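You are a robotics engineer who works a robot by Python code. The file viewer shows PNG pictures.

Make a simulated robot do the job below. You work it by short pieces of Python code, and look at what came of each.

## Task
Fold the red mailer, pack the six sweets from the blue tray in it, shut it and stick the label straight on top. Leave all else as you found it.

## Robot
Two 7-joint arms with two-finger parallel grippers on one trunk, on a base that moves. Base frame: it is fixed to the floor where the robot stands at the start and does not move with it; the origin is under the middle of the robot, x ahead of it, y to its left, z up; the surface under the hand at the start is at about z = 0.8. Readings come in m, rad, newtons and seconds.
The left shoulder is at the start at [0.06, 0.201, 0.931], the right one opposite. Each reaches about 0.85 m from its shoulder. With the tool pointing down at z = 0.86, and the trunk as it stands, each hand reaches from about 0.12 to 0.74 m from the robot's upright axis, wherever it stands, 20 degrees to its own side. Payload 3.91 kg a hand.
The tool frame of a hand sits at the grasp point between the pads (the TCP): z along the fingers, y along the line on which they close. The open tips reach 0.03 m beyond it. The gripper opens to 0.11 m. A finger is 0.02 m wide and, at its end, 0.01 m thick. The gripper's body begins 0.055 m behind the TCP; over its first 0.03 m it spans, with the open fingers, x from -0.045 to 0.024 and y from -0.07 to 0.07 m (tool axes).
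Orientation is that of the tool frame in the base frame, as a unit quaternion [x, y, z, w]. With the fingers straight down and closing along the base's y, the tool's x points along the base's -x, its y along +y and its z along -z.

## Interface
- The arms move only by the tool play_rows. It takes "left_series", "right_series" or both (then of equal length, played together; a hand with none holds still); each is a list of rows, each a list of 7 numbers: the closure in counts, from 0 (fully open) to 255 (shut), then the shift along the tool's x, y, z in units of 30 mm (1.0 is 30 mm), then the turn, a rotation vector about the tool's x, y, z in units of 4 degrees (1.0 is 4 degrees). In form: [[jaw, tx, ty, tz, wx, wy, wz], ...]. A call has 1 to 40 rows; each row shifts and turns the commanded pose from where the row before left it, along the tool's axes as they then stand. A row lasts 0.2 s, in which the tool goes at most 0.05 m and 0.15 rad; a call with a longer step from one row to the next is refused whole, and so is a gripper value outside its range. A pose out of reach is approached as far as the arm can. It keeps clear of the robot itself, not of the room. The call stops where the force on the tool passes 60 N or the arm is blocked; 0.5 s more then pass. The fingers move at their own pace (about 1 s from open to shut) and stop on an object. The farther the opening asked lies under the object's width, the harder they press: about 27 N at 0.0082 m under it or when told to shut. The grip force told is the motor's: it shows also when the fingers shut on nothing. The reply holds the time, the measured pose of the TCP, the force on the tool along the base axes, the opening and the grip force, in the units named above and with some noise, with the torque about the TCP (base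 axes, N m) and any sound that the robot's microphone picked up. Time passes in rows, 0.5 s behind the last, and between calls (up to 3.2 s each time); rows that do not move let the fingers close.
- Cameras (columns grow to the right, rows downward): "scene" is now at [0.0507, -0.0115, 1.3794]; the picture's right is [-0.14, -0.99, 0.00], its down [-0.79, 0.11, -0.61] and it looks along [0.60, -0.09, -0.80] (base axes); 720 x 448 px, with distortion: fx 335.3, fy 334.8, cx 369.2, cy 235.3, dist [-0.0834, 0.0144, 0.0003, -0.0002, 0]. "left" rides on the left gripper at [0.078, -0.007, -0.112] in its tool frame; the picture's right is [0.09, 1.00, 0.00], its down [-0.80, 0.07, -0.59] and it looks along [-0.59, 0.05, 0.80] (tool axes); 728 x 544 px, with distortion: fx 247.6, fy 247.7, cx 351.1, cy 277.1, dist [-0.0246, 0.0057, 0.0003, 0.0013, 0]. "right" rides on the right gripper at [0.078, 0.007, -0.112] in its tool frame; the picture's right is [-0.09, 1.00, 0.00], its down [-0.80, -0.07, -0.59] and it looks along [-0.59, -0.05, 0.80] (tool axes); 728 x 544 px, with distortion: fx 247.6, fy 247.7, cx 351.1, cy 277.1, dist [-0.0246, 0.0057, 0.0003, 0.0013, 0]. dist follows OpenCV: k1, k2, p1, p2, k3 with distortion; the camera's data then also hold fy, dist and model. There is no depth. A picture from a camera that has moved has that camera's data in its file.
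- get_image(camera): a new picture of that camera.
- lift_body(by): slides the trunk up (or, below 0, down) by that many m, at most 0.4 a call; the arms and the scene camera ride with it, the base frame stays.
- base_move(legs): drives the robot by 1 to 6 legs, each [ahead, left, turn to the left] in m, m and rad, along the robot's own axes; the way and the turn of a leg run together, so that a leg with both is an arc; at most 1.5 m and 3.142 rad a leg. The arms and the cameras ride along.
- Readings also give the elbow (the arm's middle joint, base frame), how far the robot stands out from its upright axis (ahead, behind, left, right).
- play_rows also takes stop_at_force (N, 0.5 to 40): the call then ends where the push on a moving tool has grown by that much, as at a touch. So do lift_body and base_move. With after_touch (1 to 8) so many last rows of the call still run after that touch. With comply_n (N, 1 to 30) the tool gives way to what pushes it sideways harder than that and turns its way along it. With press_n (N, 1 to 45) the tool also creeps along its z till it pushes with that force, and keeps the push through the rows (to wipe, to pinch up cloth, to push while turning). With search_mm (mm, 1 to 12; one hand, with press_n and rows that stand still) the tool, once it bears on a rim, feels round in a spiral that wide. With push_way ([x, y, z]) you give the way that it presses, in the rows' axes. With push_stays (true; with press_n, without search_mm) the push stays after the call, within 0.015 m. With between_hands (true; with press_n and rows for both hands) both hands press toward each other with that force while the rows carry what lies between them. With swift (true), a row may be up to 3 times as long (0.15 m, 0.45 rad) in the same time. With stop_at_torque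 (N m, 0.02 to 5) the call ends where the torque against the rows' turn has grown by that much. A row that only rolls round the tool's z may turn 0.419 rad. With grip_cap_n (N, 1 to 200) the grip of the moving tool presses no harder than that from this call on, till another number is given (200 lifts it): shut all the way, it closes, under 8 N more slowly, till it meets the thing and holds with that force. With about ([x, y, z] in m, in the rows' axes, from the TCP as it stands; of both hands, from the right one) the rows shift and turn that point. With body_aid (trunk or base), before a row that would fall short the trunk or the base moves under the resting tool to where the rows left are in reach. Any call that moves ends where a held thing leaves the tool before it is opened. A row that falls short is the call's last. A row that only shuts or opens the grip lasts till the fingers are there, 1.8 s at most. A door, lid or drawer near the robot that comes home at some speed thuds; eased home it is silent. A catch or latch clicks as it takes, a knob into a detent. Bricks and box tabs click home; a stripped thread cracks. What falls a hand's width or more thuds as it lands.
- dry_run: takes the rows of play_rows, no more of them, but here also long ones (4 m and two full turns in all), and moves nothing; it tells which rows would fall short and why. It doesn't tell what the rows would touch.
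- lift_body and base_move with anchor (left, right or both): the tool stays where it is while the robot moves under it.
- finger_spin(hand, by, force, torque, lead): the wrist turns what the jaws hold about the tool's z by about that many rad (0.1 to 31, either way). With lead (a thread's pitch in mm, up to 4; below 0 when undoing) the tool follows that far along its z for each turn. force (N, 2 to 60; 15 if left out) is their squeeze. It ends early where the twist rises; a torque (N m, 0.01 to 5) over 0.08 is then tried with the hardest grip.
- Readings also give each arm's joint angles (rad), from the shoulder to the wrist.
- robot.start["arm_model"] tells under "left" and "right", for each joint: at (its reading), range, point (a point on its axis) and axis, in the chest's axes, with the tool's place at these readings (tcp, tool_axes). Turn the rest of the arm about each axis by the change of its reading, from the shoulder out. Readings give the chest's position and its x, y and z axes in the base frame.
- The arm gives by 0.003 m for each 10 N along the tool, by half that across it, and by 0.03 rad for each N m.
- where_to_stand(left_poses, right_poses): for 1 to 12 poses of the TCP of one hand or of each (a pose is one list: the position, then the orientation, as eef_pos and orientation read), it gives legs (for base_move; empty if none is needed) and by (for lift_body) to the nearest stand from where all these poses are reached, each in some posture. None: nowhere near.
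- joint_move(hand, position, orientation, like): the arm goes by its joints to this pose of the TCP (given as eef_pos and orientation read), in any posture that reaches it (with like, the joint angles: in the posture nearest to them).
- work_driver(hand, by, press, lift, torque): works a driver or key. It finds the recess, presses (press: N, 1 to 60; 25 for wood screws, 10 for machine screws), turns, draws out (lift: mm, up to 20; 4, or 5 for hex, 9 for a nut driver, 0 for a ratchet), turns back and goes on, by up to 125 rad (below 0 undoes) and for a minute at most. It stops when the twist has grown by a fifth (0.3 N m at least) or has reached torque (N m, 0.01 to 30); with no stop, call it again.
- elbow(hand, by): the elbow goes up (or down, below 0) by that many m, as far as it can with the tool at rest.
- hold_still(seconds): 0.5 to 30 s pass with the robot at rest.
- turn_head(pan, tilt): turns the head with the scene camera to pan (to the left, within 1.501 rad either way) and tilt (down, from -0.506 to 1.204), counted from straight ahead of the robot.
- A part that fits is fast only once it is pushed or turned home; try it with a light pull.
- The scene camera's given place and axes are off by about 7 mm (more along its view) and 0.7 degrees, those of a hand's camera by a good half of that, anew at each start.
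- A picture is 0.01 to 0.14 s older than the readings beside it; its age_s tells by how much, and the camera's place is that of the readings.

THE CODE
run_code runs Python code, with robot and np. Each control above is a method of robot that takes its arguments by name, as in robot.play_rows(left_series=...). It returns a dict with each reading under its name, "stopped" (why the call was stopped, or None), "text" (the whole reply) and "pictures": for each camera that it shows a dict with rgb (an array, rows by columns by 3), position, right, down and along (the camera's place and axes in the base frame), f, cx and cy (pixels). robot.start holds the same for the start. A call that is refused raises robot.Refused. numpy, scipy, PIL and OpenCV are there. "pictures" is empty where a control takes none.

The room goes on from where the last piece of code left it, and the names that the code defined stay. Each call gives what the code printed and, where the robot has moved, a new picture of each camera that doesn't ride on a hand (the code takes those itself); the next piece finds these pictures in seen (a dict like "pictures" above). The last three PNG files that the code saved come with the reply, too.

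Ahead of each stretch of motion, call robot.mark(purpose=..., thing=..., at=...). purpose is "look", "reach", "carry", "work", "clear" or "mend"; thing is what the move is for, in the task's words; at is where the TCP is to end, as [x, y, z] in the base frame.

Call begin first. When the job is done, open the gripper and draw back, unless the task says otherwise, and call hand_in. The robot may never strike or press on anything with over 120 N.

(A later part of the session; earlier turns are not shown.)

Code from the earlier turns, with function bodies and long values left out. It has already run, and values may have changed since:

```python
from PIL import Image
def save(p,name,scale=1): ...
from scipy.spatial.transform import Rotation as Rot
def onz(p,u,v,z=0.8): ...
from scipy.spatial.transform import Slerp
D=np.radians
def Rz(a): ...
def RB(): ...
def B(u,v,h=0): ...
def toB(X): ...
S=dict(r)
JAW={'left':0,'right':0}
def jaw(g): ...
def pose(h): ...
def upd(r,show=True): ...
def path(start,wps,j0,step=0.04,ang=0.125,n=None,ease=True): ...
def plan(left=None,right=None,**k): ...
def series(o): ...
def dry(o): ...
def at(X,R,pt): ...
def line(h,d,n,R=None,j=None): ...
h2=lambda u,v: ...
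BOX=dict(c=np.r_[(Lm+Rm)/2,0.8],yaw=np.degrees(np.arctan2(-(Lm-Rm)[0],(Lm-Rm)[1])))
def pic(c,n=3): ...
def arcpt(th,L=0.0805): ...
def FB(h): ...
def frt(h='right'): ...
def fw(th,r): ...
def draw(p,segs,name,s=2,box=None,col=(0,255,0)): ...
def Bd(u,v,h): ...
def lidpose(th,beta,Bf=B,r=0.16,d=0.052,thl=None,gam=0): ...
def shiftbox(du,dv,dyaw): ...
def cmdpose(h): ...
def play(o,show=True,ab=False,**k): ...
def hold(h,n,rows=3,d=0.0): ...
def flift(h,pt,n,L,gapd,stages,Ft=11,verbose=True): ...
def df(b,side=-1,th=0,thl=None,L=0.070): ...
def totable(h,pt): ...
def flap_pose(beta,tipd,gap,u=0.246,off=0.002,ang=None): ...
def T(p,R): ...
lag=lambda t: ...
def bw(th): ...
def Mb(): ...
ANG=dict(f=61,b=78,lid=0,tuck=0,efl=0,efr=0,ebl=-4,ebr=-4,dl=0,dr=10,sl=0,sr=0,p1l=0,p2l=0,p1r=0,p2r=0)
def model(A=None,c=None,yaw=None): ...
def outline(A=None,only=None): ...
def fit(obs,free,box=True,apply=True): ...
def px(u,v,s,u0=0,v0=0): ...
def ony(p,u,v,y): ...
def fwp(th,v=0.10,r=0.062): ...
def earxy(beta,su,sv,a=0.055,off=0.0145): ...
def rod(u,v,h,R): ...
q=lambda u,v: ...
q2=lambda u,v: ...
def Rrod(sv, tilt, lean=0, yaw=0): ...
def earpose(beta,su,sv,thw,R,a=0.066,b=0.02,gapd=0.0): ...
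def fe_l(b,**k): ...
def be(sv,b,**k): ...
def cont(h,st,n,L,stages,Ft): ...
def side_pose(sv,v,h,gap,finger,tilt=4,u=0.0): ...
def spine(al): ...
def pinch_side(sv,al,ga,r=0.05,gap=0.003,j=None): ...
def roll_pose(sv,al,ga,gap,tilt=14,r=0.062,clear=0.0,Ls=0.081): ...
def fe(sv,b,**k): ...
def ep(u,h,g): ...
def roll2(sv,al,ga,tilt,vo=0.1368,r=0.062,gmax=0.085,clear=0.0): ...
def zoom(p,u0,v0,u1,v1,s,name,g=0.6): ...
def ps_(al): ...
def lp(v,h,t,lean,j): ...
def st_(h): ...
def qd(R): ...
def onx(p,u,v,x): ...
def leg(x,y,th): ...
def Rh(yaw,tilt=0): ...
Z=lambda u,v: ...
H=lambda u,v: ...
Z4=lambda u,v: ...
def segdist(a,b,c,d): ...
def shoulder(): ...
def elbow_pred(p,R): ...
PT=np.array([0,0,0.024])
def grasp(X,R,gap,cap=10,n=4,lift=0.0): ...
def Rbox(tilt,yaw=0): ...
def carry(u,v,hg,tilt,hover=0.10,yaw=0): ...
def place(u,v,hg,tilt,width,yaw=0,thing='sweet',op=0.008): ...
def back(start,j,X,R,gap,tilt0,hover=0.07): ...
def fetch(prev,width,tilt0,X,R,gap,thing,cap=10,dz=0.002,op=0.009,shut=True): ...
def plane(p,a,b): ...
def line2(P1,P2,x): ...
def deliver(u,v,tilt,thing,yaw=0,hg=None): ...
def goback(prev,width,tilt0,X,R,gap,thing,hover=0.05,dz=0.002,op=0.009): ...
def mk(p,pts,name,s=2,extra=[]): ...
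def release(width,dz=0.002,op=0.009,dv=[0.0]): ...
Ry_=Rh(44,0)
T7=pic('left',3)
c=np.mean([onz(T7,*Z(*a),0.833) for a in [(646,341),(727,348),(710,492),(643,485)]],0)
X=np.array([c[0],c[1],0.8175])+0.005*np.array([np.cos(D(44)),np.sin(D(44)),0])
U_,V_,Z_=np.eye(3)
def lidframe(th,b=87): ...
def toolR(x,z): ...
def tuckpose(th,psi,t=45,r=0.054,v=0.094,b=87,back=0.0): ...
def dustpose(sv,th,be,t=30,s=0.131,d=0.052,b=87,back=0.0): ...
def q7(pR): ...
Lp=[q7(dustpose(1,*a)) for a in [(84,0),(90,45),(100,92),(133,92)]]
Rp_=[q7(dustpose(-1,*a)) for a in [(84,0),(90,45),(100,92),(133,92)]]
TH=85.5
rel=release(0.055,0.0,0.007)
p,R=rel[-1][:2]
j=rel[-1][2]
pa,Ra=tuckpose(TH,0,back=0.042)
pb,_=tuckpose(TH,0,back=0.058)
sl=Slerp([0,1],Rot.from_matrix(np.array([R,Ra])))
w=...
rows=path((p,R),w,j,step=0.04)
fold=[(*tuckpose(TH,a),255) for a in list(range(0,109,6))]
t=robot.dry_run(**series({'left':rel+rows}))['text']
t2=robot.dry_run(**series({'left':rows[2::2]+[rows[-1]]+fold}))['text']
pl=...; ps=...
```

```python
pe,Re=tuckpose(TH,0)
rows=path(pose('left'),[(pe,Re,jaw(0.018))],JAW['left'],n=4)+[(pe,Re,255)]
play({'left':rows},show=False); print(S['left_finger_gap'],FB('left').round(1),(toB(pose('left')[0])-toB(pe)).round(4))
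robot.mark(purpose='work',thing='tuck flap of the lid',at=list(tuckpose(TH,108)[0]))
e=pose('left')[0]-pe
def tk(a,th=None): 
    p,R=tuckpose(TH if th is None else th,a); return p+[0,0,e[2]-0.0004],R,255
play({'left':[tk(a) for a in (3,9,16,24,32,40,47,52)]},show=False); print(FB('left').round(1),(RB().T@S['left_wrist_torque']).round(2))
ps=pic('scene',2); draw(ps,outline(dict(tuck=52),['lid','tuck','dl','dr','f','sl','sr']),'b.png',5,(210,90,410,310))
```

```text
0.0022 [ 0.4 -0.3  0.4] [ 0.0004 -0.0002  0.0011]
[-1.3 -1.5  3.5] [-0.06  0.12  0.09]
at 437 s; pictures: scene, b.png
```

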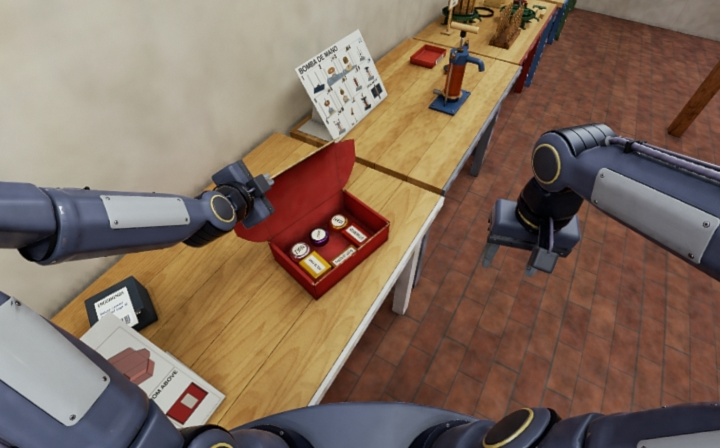

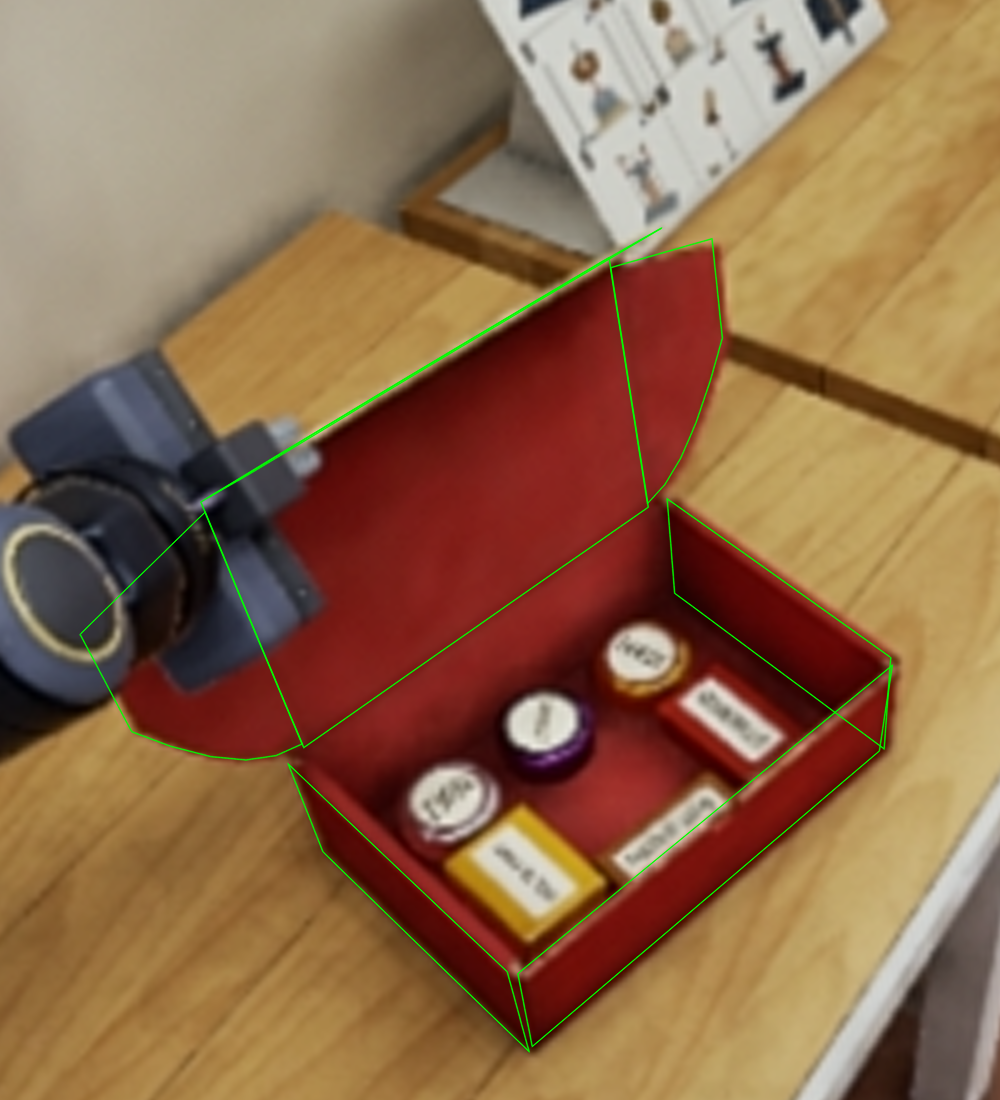

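```python
import inspect
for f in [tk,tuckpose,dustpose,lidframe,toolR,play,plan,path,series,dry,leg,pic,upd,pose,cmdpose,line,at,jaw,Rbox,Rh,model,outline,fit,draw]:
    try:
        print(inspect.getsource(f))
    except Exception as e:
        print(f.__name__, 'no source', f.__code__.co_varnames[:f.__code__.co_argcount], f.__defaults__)
print(ANG,BOX,TH)
```

```text
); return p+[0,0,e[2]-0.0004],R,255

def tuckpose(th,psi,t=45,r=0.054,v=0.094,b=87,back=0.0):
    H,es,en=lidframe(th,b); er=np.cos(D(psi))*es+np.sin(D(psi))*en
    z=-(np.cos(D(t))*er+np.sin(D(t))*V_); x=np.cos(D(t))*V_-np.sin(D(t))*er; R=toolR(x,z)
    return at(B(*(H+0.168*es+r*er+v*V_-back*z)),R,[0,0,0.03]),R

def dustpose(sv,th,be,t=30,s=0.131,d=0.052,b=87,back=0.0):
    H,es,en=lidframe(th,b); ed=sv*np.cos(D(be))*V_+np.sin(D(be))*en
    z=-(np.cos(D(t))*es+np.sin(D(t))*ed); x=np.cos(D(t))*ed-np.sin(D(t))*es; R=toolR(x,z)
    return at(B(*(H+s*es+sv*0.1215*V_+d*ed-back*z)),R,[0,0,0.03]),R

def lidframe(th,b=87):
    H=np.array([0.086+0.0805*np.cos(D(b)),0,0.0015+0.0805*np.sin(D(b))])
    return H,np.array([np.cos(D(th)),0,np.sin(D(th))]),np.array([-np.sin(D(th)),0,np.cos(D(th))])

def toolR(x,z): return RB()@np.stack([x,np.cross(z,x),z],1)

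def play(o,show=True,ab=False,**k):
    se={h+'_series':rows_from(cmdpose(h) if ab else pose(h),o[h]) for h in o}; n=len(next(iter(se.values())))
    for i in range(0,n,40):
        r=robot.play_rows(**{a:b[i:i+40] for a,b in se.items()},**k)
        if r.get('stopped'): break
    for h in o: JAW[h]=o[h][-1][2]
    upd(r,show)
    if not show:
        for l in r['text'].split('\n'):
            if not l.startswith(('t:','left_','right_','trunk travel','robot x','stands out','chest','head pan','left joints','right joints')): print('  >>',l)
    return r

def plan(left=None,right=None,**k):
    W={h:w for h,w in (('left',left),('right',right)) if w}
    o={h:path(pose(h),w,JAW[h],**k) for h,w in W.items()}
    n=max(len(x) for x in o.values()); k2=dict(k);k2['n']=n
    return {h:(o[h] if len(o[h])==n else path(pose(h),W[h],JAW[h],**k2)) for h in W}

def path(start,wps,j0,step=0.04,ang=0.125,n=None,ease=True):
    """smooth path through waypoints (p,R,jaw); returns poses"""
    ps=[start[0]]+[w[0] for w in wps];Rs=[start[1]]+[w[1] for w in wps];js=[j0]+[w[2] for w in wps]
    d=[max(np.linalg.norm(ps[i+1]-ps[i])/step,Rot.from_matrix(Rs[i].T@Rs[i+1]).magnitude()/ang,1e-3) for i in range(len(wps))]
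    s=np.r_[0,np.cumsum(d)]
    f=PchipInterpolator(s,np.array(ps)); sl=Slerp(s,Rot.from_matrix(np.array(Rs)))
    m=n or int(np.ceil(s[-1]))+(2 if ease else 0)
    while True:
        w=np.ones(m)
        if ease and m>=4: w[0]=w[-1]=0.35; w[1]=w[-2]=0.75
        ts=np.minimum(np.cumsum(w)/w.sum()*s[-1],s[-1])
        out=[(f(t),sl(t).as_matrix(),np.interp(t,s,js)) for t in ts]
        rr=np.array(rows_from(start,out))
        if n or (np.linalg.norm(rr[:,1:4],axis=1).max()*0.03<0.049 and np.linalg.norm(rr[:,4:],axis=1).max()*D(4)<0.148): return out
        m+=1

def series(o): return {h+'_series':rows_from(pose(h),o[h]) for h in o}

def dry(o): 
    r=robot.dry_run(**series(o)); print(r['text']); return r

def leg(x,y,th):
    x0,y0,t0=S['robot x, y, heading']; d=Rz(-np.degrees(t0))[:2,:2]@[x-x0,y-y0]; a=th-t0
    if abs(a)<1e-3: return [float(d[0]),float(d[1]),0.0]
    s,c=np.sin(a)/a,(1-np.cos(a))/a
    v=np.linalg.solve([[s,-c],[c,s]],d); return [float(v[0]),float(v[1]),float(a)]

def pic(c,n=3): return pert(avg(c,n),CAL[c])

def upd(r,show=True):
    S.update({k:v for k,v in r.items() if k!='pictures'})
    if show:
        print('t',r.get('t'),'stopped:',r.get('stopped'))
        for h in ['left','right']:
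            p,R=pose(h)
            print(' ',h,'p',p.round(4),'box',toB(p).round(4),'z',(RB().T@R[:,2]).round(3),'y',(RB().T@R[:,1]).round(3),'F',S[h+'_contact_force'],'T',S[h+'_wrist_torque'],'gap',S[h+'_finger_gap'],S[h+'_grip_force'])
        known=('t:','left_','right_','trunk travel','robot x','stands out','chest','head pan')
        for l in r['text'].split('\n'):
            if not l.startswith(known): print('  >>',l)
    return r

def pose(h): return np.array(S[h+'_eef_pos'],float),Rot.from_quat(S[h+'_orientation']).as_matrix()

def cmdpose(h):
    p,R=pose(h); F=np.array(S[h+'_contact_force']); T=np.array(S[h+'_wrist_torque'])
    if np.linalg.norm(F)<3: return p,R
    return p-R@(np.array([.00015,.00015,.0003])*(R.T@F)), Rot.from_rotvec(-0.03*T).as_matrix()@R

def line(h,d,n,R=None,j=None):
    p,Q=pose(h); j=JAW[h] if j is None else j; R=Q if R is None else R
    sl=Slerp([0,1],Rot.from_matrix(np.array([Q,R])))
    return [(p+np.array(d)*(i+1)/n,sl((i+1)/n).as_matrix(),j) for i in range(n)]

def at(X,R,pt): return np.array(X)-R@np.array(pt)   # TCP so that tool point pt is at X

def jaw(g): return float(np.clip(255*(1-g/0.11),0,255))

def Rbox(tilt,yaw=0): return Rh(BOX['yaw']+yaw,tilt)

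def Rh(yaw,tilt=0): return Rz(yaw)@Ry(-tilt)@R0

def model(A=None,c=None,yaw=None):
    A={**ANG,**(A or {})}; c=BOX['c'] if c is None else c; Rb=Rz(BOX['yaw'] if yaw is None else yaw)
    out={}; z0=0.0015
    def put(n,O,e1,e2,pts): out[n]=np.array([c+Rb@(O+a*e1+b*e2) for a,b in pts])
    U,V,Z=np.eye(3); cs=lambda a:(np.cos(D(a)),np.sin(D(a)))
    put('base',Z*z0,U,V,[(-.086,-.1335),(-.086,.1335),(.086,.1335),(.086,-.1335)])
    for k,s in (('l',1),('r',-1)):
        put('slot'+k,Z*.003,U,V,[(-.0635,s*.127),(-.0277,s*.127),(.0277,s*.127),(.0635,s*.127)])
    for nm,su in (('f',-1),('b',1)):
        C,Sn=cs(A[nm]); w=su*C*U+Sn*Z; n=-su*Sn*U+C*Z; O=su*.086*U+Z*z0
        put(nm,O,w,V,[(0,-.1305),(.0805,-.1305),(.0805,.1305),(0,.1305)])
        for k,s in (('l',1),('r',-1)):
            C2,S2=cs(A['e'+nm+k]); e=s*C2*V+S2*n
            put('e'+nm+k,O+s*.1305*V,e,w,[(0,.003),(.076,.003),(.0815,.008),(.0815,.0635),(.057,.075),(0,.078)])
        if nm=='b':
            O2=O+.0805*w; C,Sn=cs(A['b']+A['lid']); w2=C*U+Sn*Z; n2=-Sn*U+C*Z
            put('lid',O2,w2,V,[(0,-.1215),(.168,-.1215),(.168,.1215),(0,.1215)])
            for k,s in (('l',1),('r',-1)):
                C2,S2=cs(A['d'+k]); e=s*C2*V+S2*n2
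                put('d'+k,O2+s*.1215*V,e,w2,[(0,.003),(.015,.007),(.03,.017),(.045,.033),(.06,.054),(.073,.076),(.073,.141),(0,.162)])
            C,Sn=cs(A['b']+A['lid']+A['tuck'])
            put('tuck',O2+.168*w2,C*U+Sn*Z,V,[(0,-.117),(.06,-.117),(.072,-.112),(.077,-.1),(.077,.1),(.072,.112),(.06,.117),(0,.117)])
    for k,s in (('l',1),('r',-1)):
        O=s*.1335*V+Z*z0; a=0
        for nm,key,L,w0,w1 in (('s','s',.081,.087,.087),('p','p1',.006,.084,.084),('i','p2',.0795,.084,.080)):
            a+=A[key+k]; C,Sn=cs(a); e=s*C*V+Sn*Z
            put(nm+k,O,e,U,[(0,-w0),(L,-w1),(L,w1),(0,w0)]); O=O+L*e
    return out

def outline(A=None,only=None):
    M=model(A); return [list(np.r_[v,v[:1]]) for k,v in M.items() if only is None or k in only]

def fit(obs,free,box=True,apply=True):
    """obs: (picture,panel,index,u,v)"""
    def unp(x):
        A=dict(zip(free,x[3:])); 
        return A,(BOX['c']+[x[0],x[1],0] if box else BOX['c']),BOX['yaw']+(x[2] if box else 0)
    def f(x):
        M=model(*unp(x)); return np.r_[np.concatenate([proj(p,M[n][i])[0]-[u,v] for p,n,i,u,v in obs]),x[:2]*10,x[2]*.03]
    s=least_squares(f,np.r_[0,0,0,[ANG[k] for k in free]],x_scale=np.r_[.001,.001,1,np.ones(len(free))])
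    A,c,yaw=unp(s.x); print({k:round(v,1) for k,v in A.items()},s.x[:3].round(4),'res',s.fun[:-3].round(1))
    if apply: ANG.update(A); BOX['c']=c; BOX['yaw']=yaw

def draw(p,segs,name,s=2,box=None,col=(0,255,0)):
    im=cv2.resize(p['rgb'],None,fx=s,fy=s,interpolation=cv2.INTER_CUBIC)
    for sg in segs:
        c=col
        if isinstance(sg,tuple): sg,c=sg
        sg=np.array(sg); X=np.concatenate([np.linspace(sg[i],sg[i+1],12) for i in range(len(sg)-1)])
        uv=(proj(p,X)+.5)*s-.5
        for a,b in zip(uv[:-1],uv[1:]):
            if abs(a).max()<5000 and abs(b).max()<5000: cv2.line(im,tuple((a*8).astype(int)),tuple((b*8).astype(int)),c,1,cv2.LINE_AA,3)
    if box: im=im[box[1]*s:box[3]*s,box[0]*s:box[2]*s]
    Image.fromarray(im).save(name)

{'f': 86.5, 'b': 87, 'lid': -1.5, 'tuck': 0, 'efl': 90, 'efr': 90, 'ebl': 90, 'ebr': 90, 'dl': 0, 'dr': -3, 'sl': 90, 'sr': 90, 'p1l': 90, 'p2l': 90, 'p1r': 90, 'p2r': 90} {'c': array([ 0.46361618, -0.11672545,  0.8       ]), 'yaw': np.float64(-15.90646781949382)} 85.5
at 437 s; pictures: none, as the robot has not moved
```

```python
ANG['tuck']=52
ps=pic('scene'); draw(ps,outline(only=['lid','tuck','dl','dr','f','b','pl','pr']),'a.png')
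pl=pic('left'); save(pl,'b.png') if False else Image.fromarray(pl['rgb']).save('b.png')
upd(S|{'text':'','stopped':None})
```

```text
t 437.5 stopped: None
  left p [ 0.5392 -0.0181  1.1027] box [0.0457 0.1156 0.3027] z [ 0.517 -0.71  -0.477] y [ 0.675 -0.004  0.737] F [-1.7, -1.1, 3.5] T [-0.03, 0.13, 0.09] gap 0.0019 26.5
  right p [ 0.0551 -0.0507  1.1352] box [-0.411  -0.0485  0.3352] z [ 0.019 -0.038 -0.999] y [ 0.869  0.496 -0.002] F [0.1, -0.2, 0.7] T [0.01, -0.03, 0.04] gap 0.0601 0.1
  >>
at 437 s; pictures: a.png, b.png
```

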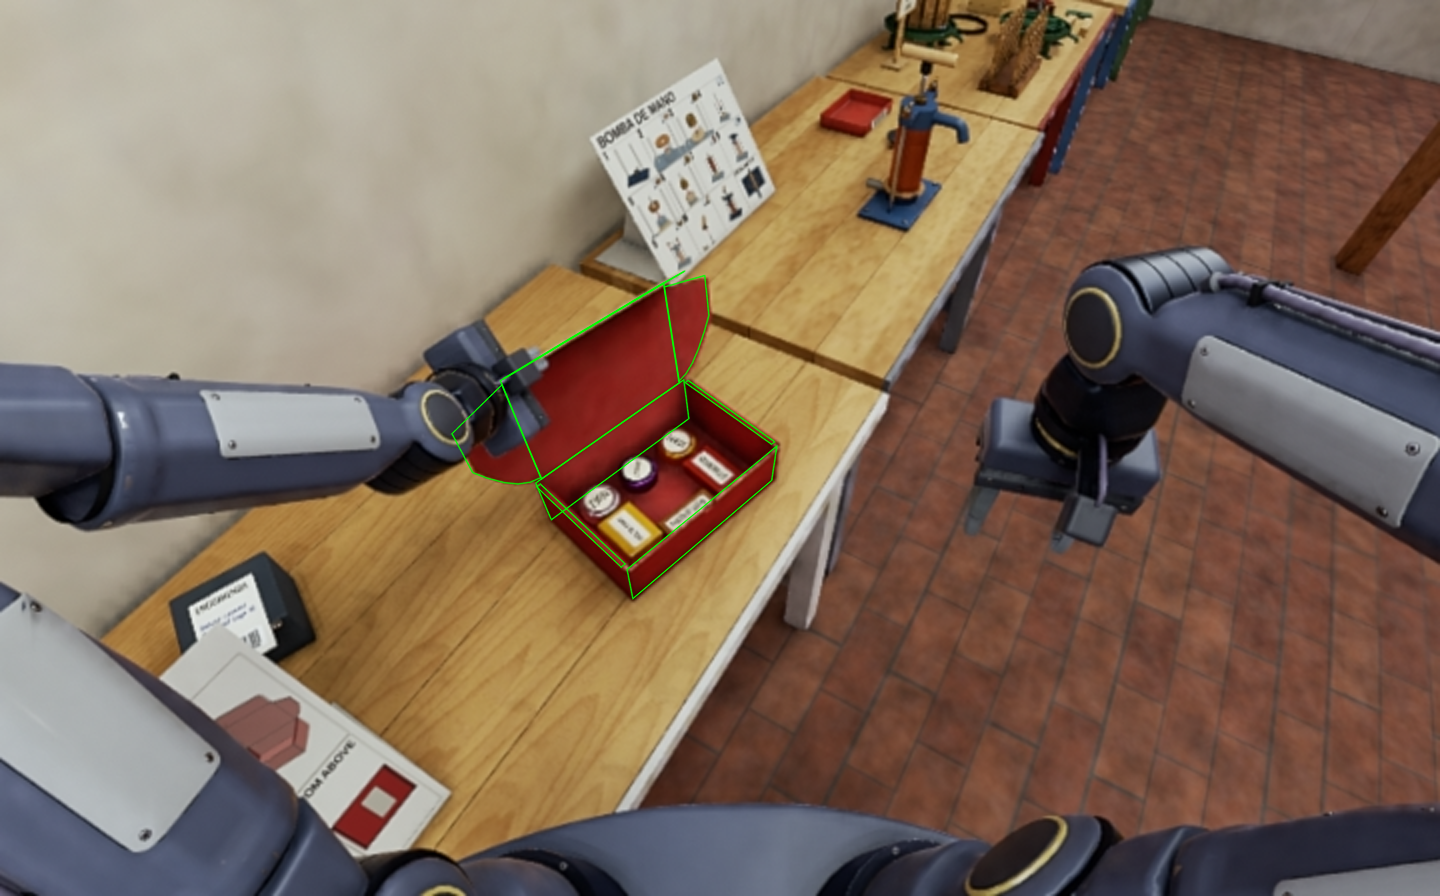

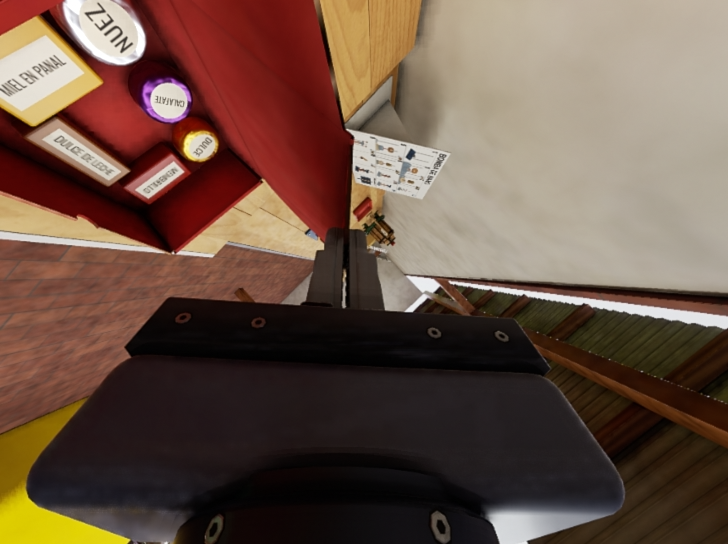

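```python
print(e)
EZ=float(e[2]-0.0004)
def tk(a,th=None):
    p,R=tuckpose(TH if th is None else th,a); return p+[0,0,EZ],R,255
o={'left':[tk(a) for a in (55,61,68,75,82,89,96,102,106,108)]}
dry(o)
robot.mark(purpose='work',thing='tuck flap of the red mailer',at=[float(x) for x in o['left'][-1][0]])
r=play(o,ab=True)
ANG['tuck']=108
ps=pic('scene'); draw(ps,outline(only=['lid','tuck','dl','dr','f','b','pl','pr']),'a.png',s=4,box=(180,100,440,320))
```

```text
[ 0.00029714 -0.00032196  0.00114686]
every row is in reach
t 439.7 stopped: None
  left p [ 0.5226 -0.0128  1.0334] box [0.0282 0.1161 0.2334] z [ 0.686 -0.707  0.173] y [-0.243  0.002  0.97 ] F [-0.5, 1.4, 5.5] T [0.08, -0.28, -0.19] gap 0.0019 27.2
  right p [ 0.0557 -0.0501  1.1357] box [-0.4106 -0.0477  0.3357] z [ 0.019 -0.038 -0.999] y [ 0.869  0.496 -0.002] F [-0.8, -0.2, -0.2] T [0.04, 0.02, 0.01] gap 0.0601 0.2
  >> left joints allow a turn about the tool's z of: [2.443, -6.283]
at 440 s; pictures: scene, a.png
```

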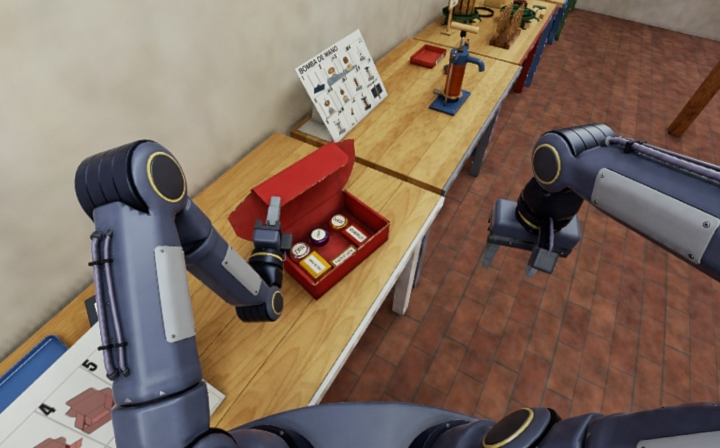

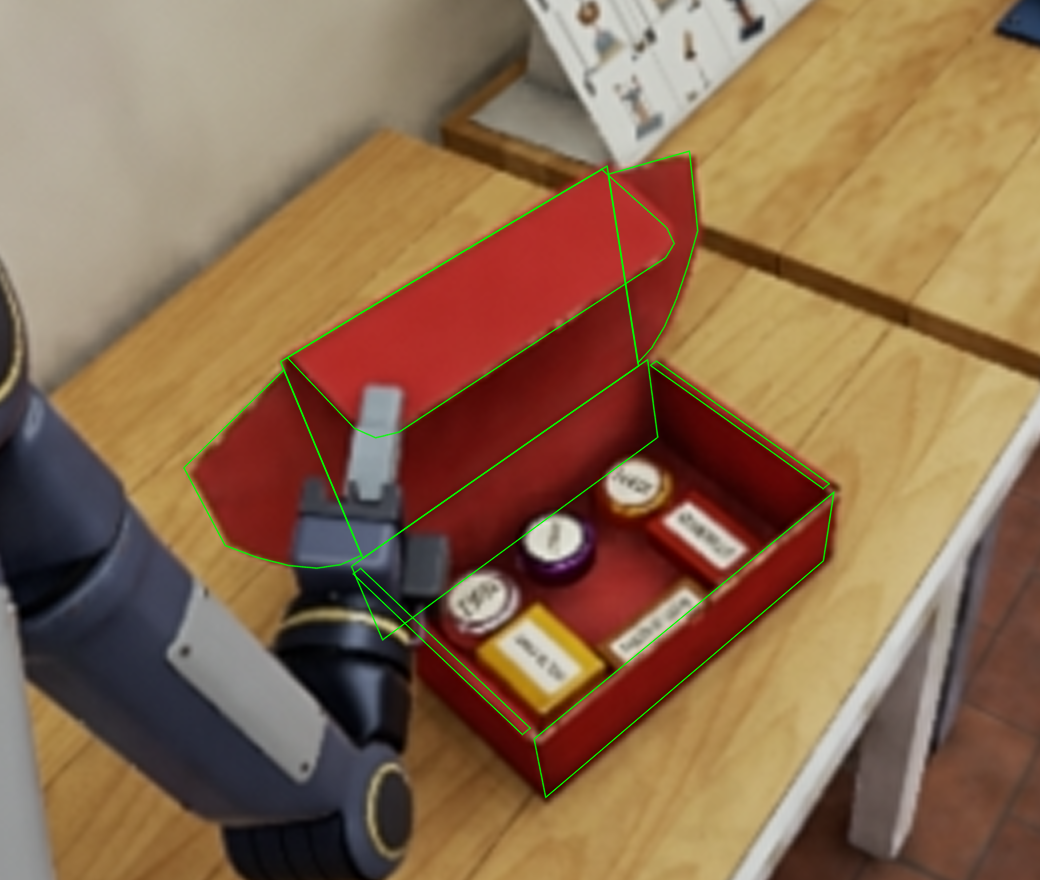

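```python
x0,y0,t0=S['robot x, y, heading']
DIST=0.535
STN=B(-DIST,0,0)[:2]; HD=D(BOX['yaw']); print(STN,HD)
L=leg(STN[0],STN[1],HD); print(L)
def arc(L,f):
    a=L[2]*f
    s,c=(np.sin(a)/a,(1-np.cos(a))/a) if abs(a)>1e-6 else (1,0)
    d=np.array([[s,-c],[c,s]])@np.array(L[:2])*f
    return np.r_[np.array([x0,y0])+Rz(np.degrees(t0))[:2,:2]@d, t0+a]
pg,Rg=dustpose(1,85.5,0,back=0.05); print(toB(pg))
Rrob=RB().T@Rg
prob=np.array([0.56,0.275,1.16])
for f in np.linspace(0,1,6):
    q=arc(L,f); Q=Rz(np.degrees(q[2])); w=np.r_[q[:2],0]+Q@prob
    wr=np.r_[q[:2],0]+Q@np.array([0.345,-0.24,1.135])
    print(q.round(3),'left',toB(w).round(3),w.round(3),'right',toB(wr).round(3))
Q=Rz(np.degrees(t0)); park=(np.array([x0,y0,0])+Q@prob,Q@Rrob)
jo=jaw(0.034)
rows=[tk(105),tk(99)]+[(tk(a)[0],tk(a)[1],jo) for a in (91,83,75,68)]
def tkb(a,bk): 
    p,R=tuckpose(TH,a,back=bk); return p+[0,0,EZ],R,jo
rows+=[tkb(62,0.003),tkb(59,0.015),tkb(58,0.035)]
rows+=path(rows[-1][:2],[tkb(58,0.06),(park[0],park[1],jo)],jo,ease=False,ang=0.12)
o={'left':rows}; print(len(rows)); dry(o)
for p,R,j in rows[6:]: print(toB(p+R[:,2]*0.03).round(3))
```

```text
[-0.05089888  0.02990082] -0.27762023581269024
[0.09733658850174427, -0.3644977924969429, 0.7713797641873097]
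[0.10592699 0.2135     0.28155431]
[ 0.093  0.368 -1.049] left [0.104 0.172 0.36 ] [0.611 0.02  1.16 ] right [-0.409 -0.047  0.335]
[ 0.044  0.311 -0.895] left [0.095 0.197 0.36 ] [0.609 0.047 1.16 ] right [-0.378 -0.099  0.335]
[ 0.004  0.247 -0.74 ] left [0.082 0.22  0.36 ] [0.603 0.073 1.16 ] right [-0.34  -0.145  0.335]
[-0.025  0.178 -0.586] left [0.066 0.241 0.36 ] [0.593 0.097 1.16 ] right [-0.295 -0.184  0.335]
[-0.044  0.105 -0.432] left [0.047 0.26  0.36 ] [0.58 0.12 1.16] right [-0.245 -0.216  0.335]
[-0.051  0.03  -0.278] left [0.025 0.275 0.36 ] [0.563 0.141 1.16 ] right [-0.19  -0.24   0.335]
20
every row is in reach
[0.056 0.096 0.28 ]
[0.051 0.105 0.288]
[0.04  0.119 0.297]
[0.025 0.136 0.309]
[0.023 0.136 0.314]
[0.021 0.137 0.318]
[0.021 0.138 0.321]
[0.021 0.139 0.324]
[0.025 0.141 0.327]
[0.03  0.144 0.329]
[0.04  0.147 0.331]
[0.052 0.152 0.332]
[0.07  0.157 0.333]
[0.092 0.163 0.334]
at 440 s; pictures: scene
```

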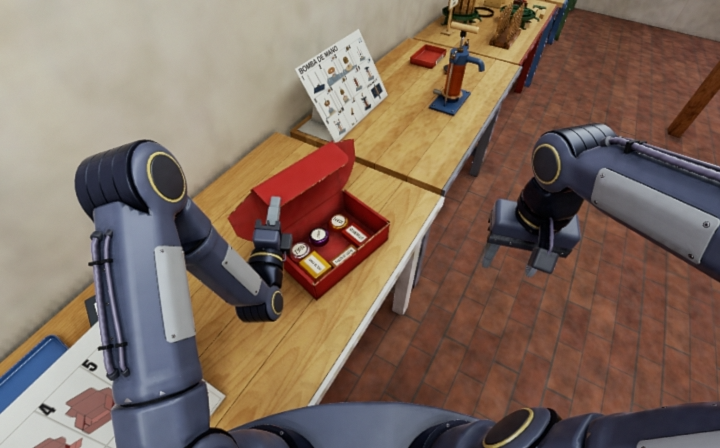

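```python
prob=np.array([0.545,0.285,1.16]); park=(np.array([x0,y0,0])+Q@prob,Q@Rrob)
rows=[tk(105),tk(99)]+[(tk(a)[0],tk(a)[1],jo) for a in (91,83,75,68)]+[tkb(62,0.003),tkb(59,0.015),tkb(58,0.04)]
rows+=path(rows[-1][:2],[tkb(58,0.075),(park[0],park[1],jo)],jo,ease=False,ang=0.12)
o={'left':rows}; dry(o)
robot.mark(purpose='clear',thing='tuck flap of the red mailer',at=[float(x) for x in park[0]])
r=play(o,ab=True)
ANG['tuck']=48
ps=pic('scene'); draw(ps,outline(only=['lid','tuck','dl','dr','f','b','pl','pr']),'a.png',s=4,box=(180,100,440,320))
pl=pic('left'); draw(pl,outline(only=['lid','tuck','dl','dr','f','b','pl','pr']),'b.png',s=2)
print(S['left_elbow'] if 'left_elbow' in S else [k for k in S])
```

```text
every row is in reach
t 444.3 stopped: None
  left p [0.6135 0.0367 1.1579] box [0.1021 0.1886 0.3579] z [-0.398 -0.309 -0.864] y [ 0.713 -0.696 -0.08 ] F [-0.1, 0.4, 0.4] T [0.01, -0.02, 0.04] gap 0.0339 0.1
  right p [ 0.0549 -0.0498  1.1364] box [-0.4114 -0.0477  0.3364] z [ 0.017 -0.037 -0.999] y [ 0.869  0.496 -0.004] F [0.1, -0.7, 0.1] T [0.01, 0.01, 0.0] gap 0.0601 0.1
  >> left joints allow a turn about the tool's z of: [1.396, -5.061]
[0.5032, 0.3067, 1.3745]
at 444 s; pictures: scene, a.png, b.png
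```

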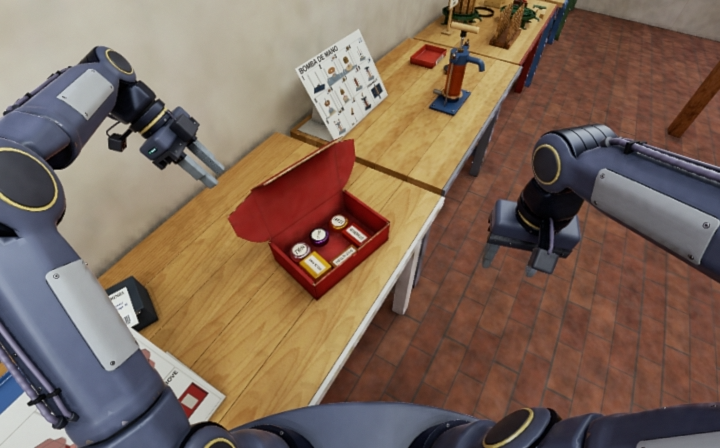

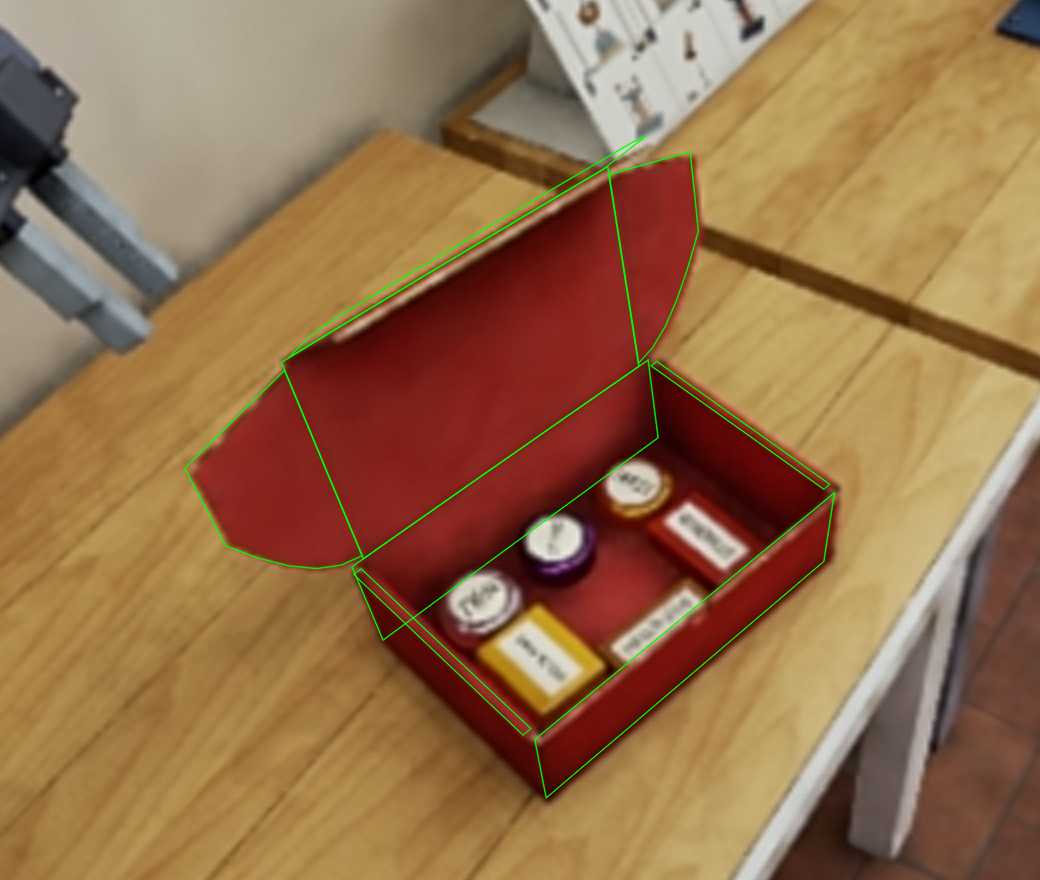

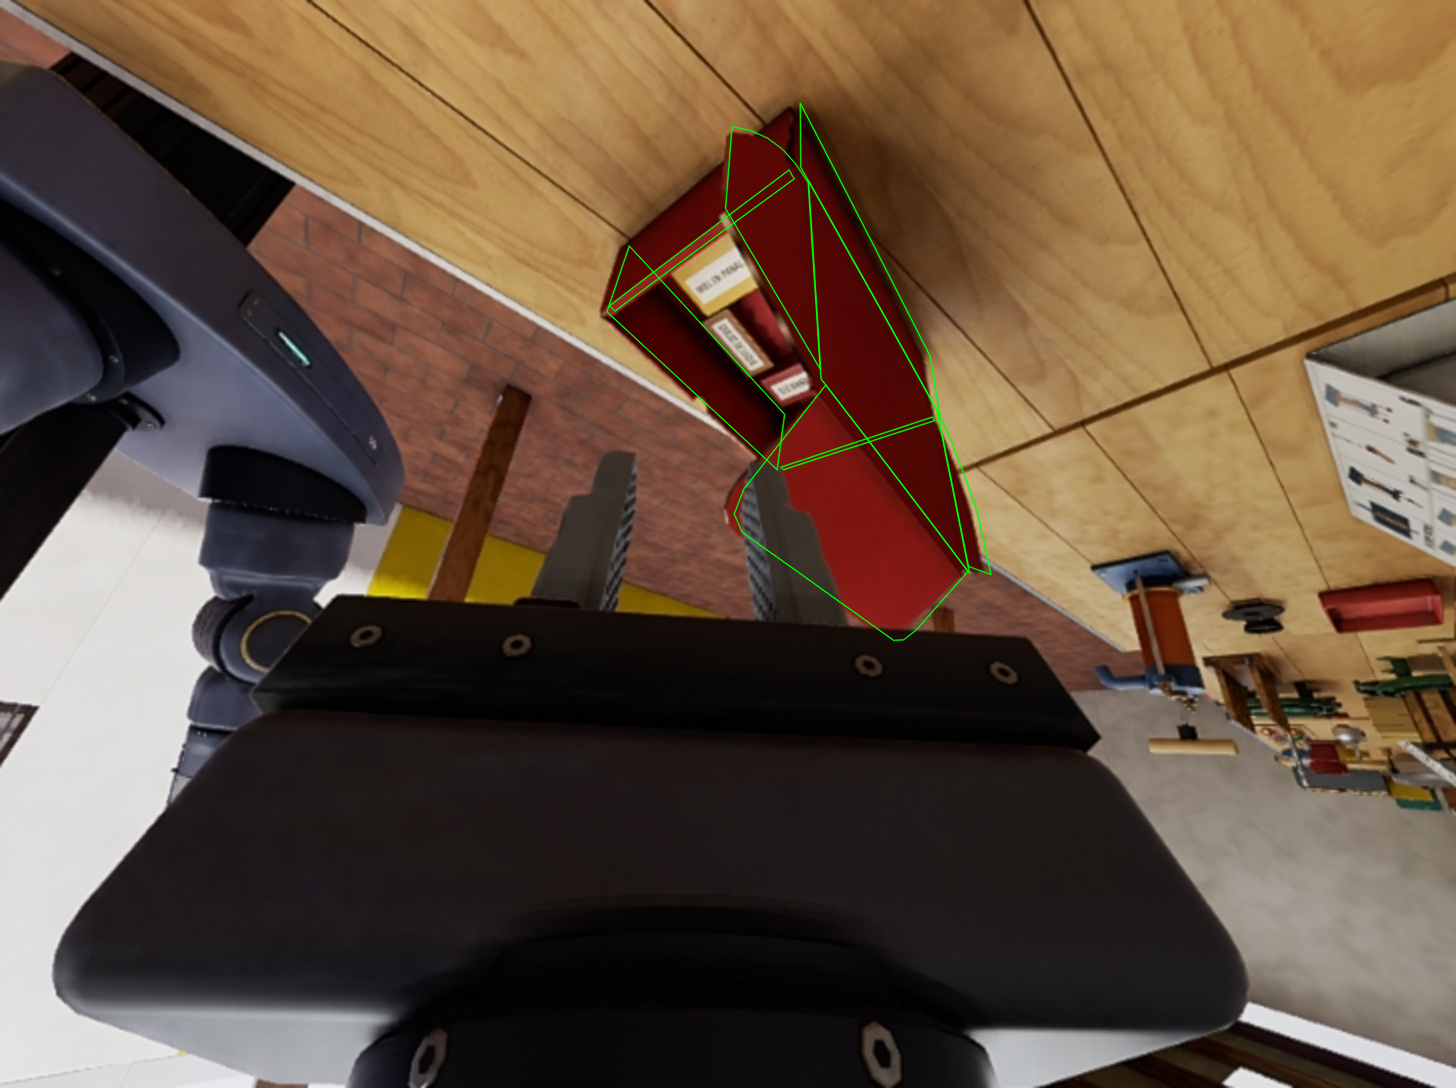

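```python
ANG['tuck']=55
L=leg(STN[0],STN[1],HD); print(L)
robot.mark(purpose='reach',thing='dust flaps of the red mailer',at=[float(x) for x in B(0.01,0.285,0.36)])
r=robot.base_move(legs=[L]); upd(r); print(S['robot x, y, heading'],S['left_elbow'],S['right_elbow'])
ps=pic('scene'); draw(ps,outline(only=['lid','tuck','dl','dr','f','b','pl','pr']),'a.png',s=4,box=(230,100,500,330))
pl=pic('left'); draw(pl,outline(only=['lid','tuck','dl','dr','f','b','pl','pr']),'b.png',s=2)
pr=pic('right'); draw(pr,outline(only=['lid','tuck','dl','dr','f','b','pl','pr']),'c.png',s=2)
```

```text
[0.09733658850174427, -0.3644977924969429, 0.7713797641873097]
t 447.0 stopped: None
  left p [0.5526 0.1531 1.1584] box [0.0116 0.2839 0.3584] z [-0.074 -0.5   -0.863] y [ 0.996 -0.001 -0.085] F [0.0, -0.5, -0.5] T [0.0, 0.01, -0.01] gap 0.0339 0.2
  right p [ 0.213  -0.2988  1.136 ] box [-0.1911 -0.2438  0.336 ] z [ 0.04  -0.014 -0.999] y [ 0.272  0.962 -0.003] F [0.5, -0.4, -0.2] T [-0.03, -0.01, 0.01] gap 0.0601 0.1
[-0.0588, 0.0328, -0.281] [0.2827, 0.2739, 1.3773] [-0.0874, -0.2795, 1.4491]
at 447 s; pictures: scene, a.png, b.png, c.png
```

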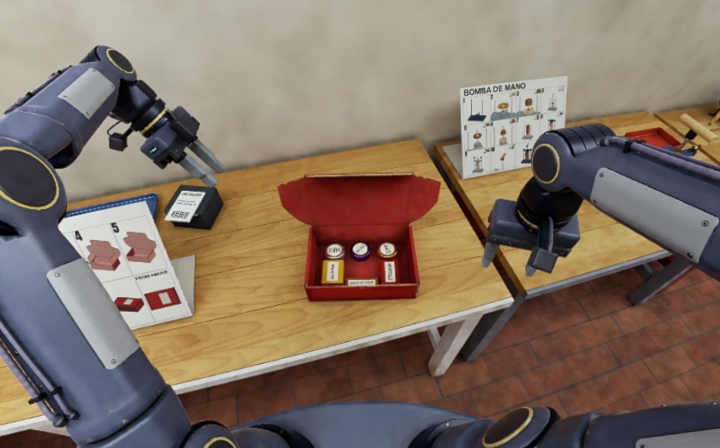

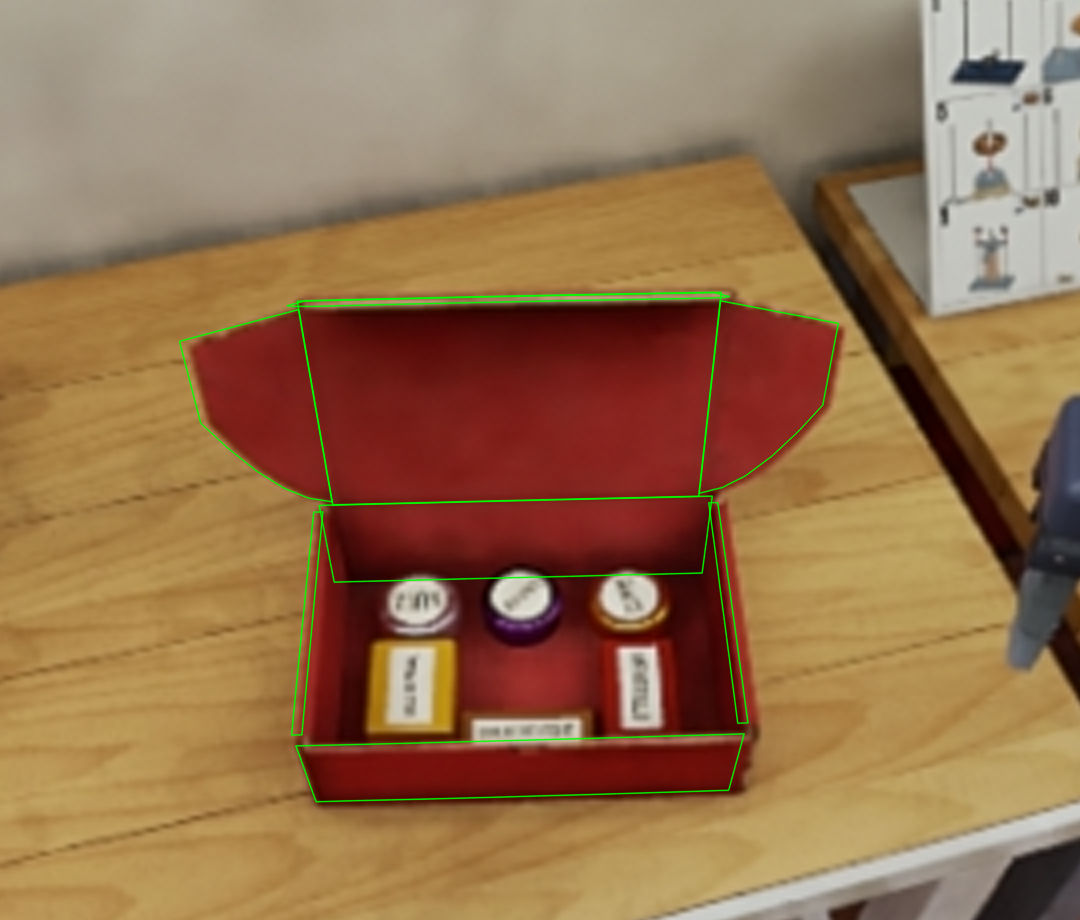

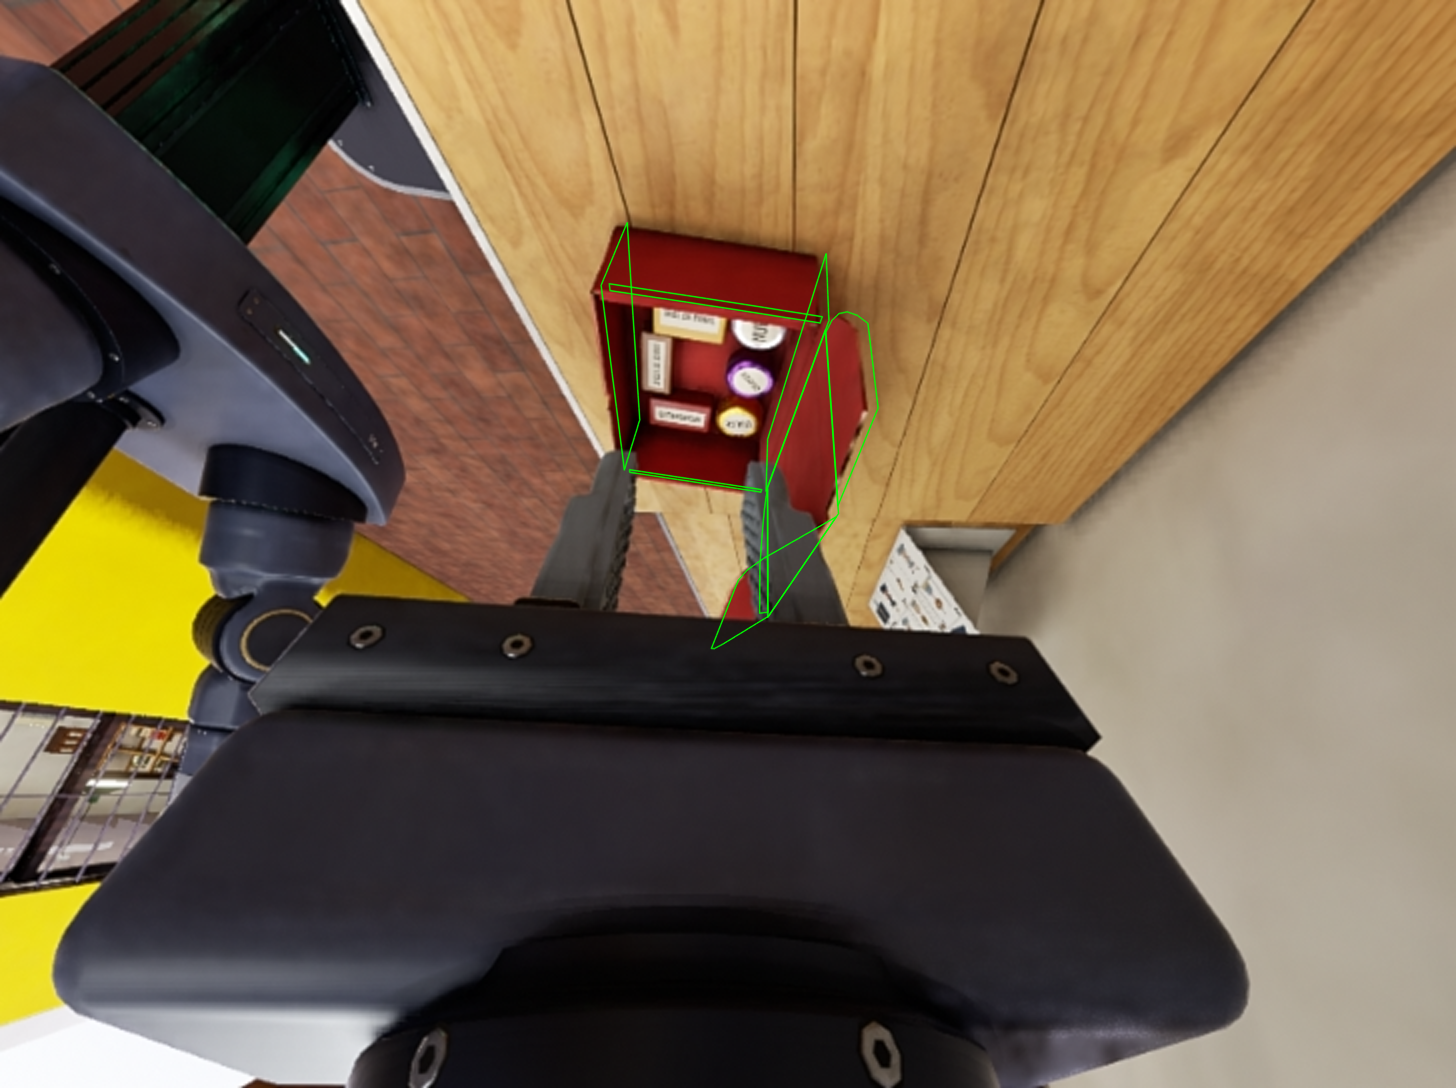

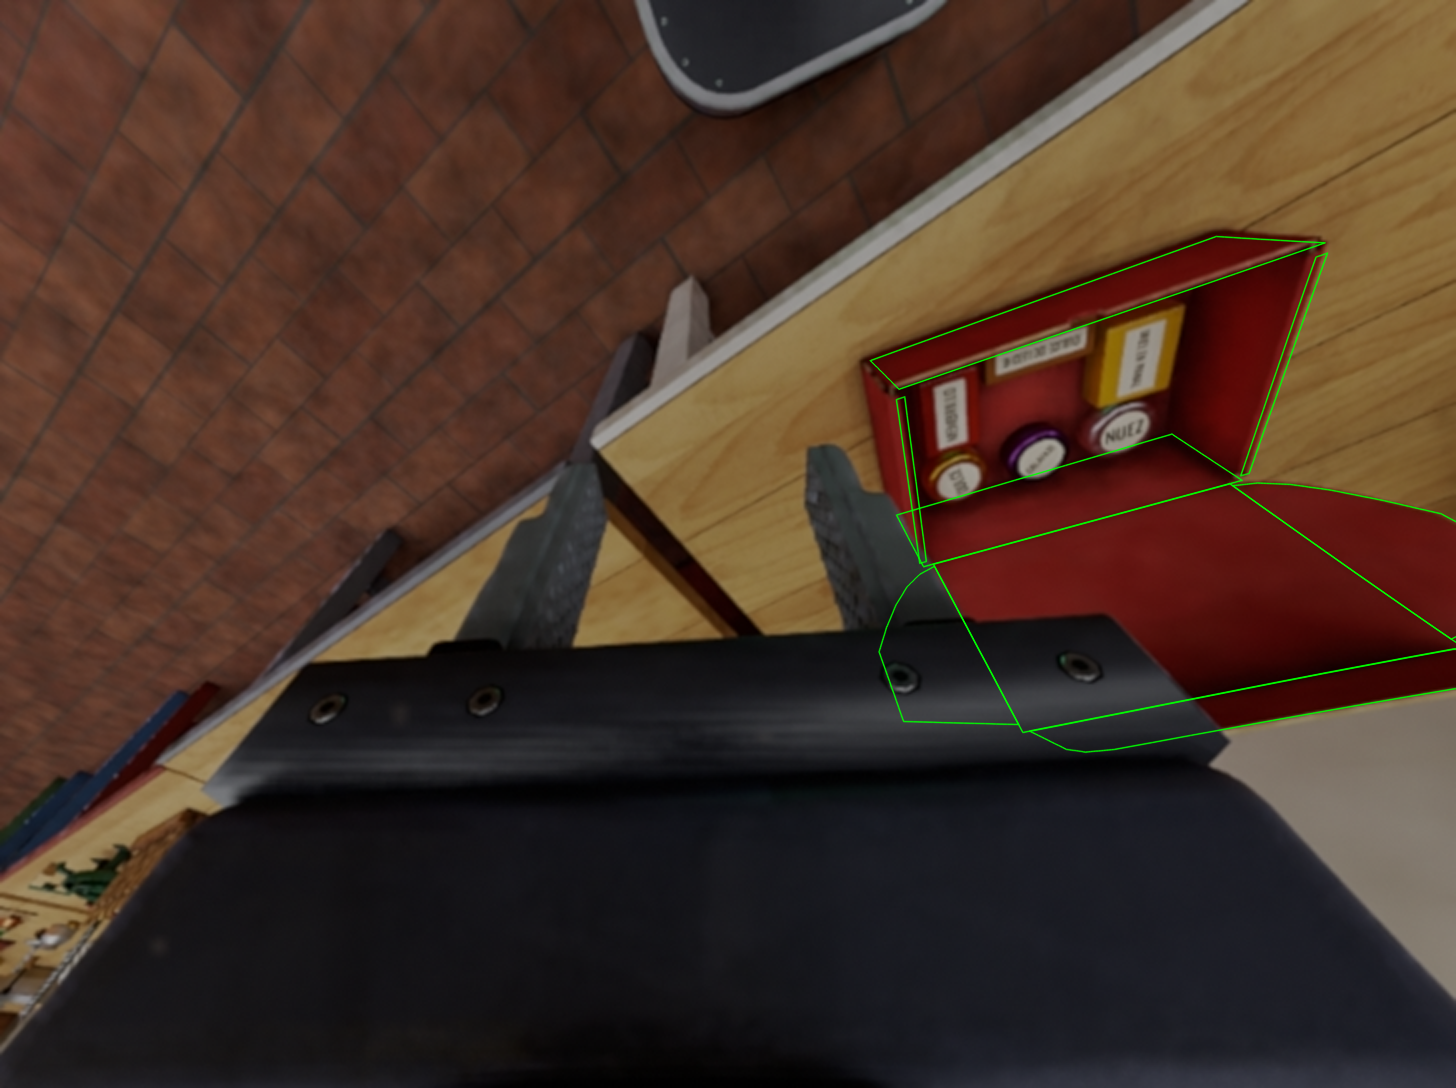

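```python
BOX['c']=B(-0.003,-0.0035,0)
SV={'left':1,'right':-1}
jo=jaw(0.03)
def dp(h,th,be,j=255,**k):
    p,R=dustpose(SV[h],th,be,**k); return p,R,j
o=plan(left=[dp('left',85.5,0,jo,back=0.05)],
       right=[(B(-0.04,-0.26,0.34),Slerp([0,1],Rot.from_matrix([pose('right')[1],dp('right',85.5,0)[1]]))(0.6).as_matrix(),jo),dp('right',85.5,-2,jo,back=0.05)])
o_pre={h:list(o[h]) for h in o}
print(len(o['left']))
full={h:[o[h][len(o[h])//2],o[h][-1],dp(h,85.5,0)]+[dp(h,85.5+0.08*b,b) for b in (23,46,69,92)]+[dp(h,t,92,b=90) for t in (100,110,120,133,138)] for h in o}
dry(full)
zoom(ps,50,190,210,340,6,'a.png',1.0) 
print(Rot.from_matrix(pose('right')[1].T@dp('right',85.5,0)[1]).as_rotvec(degrees=True),S['right joints'] if 'right joints' in S else '')
```

```text
18
every row is in reach
[ -32.76972641  -15.221617   -101.03875171]
at 447 s; pictures: scene, a.png
```

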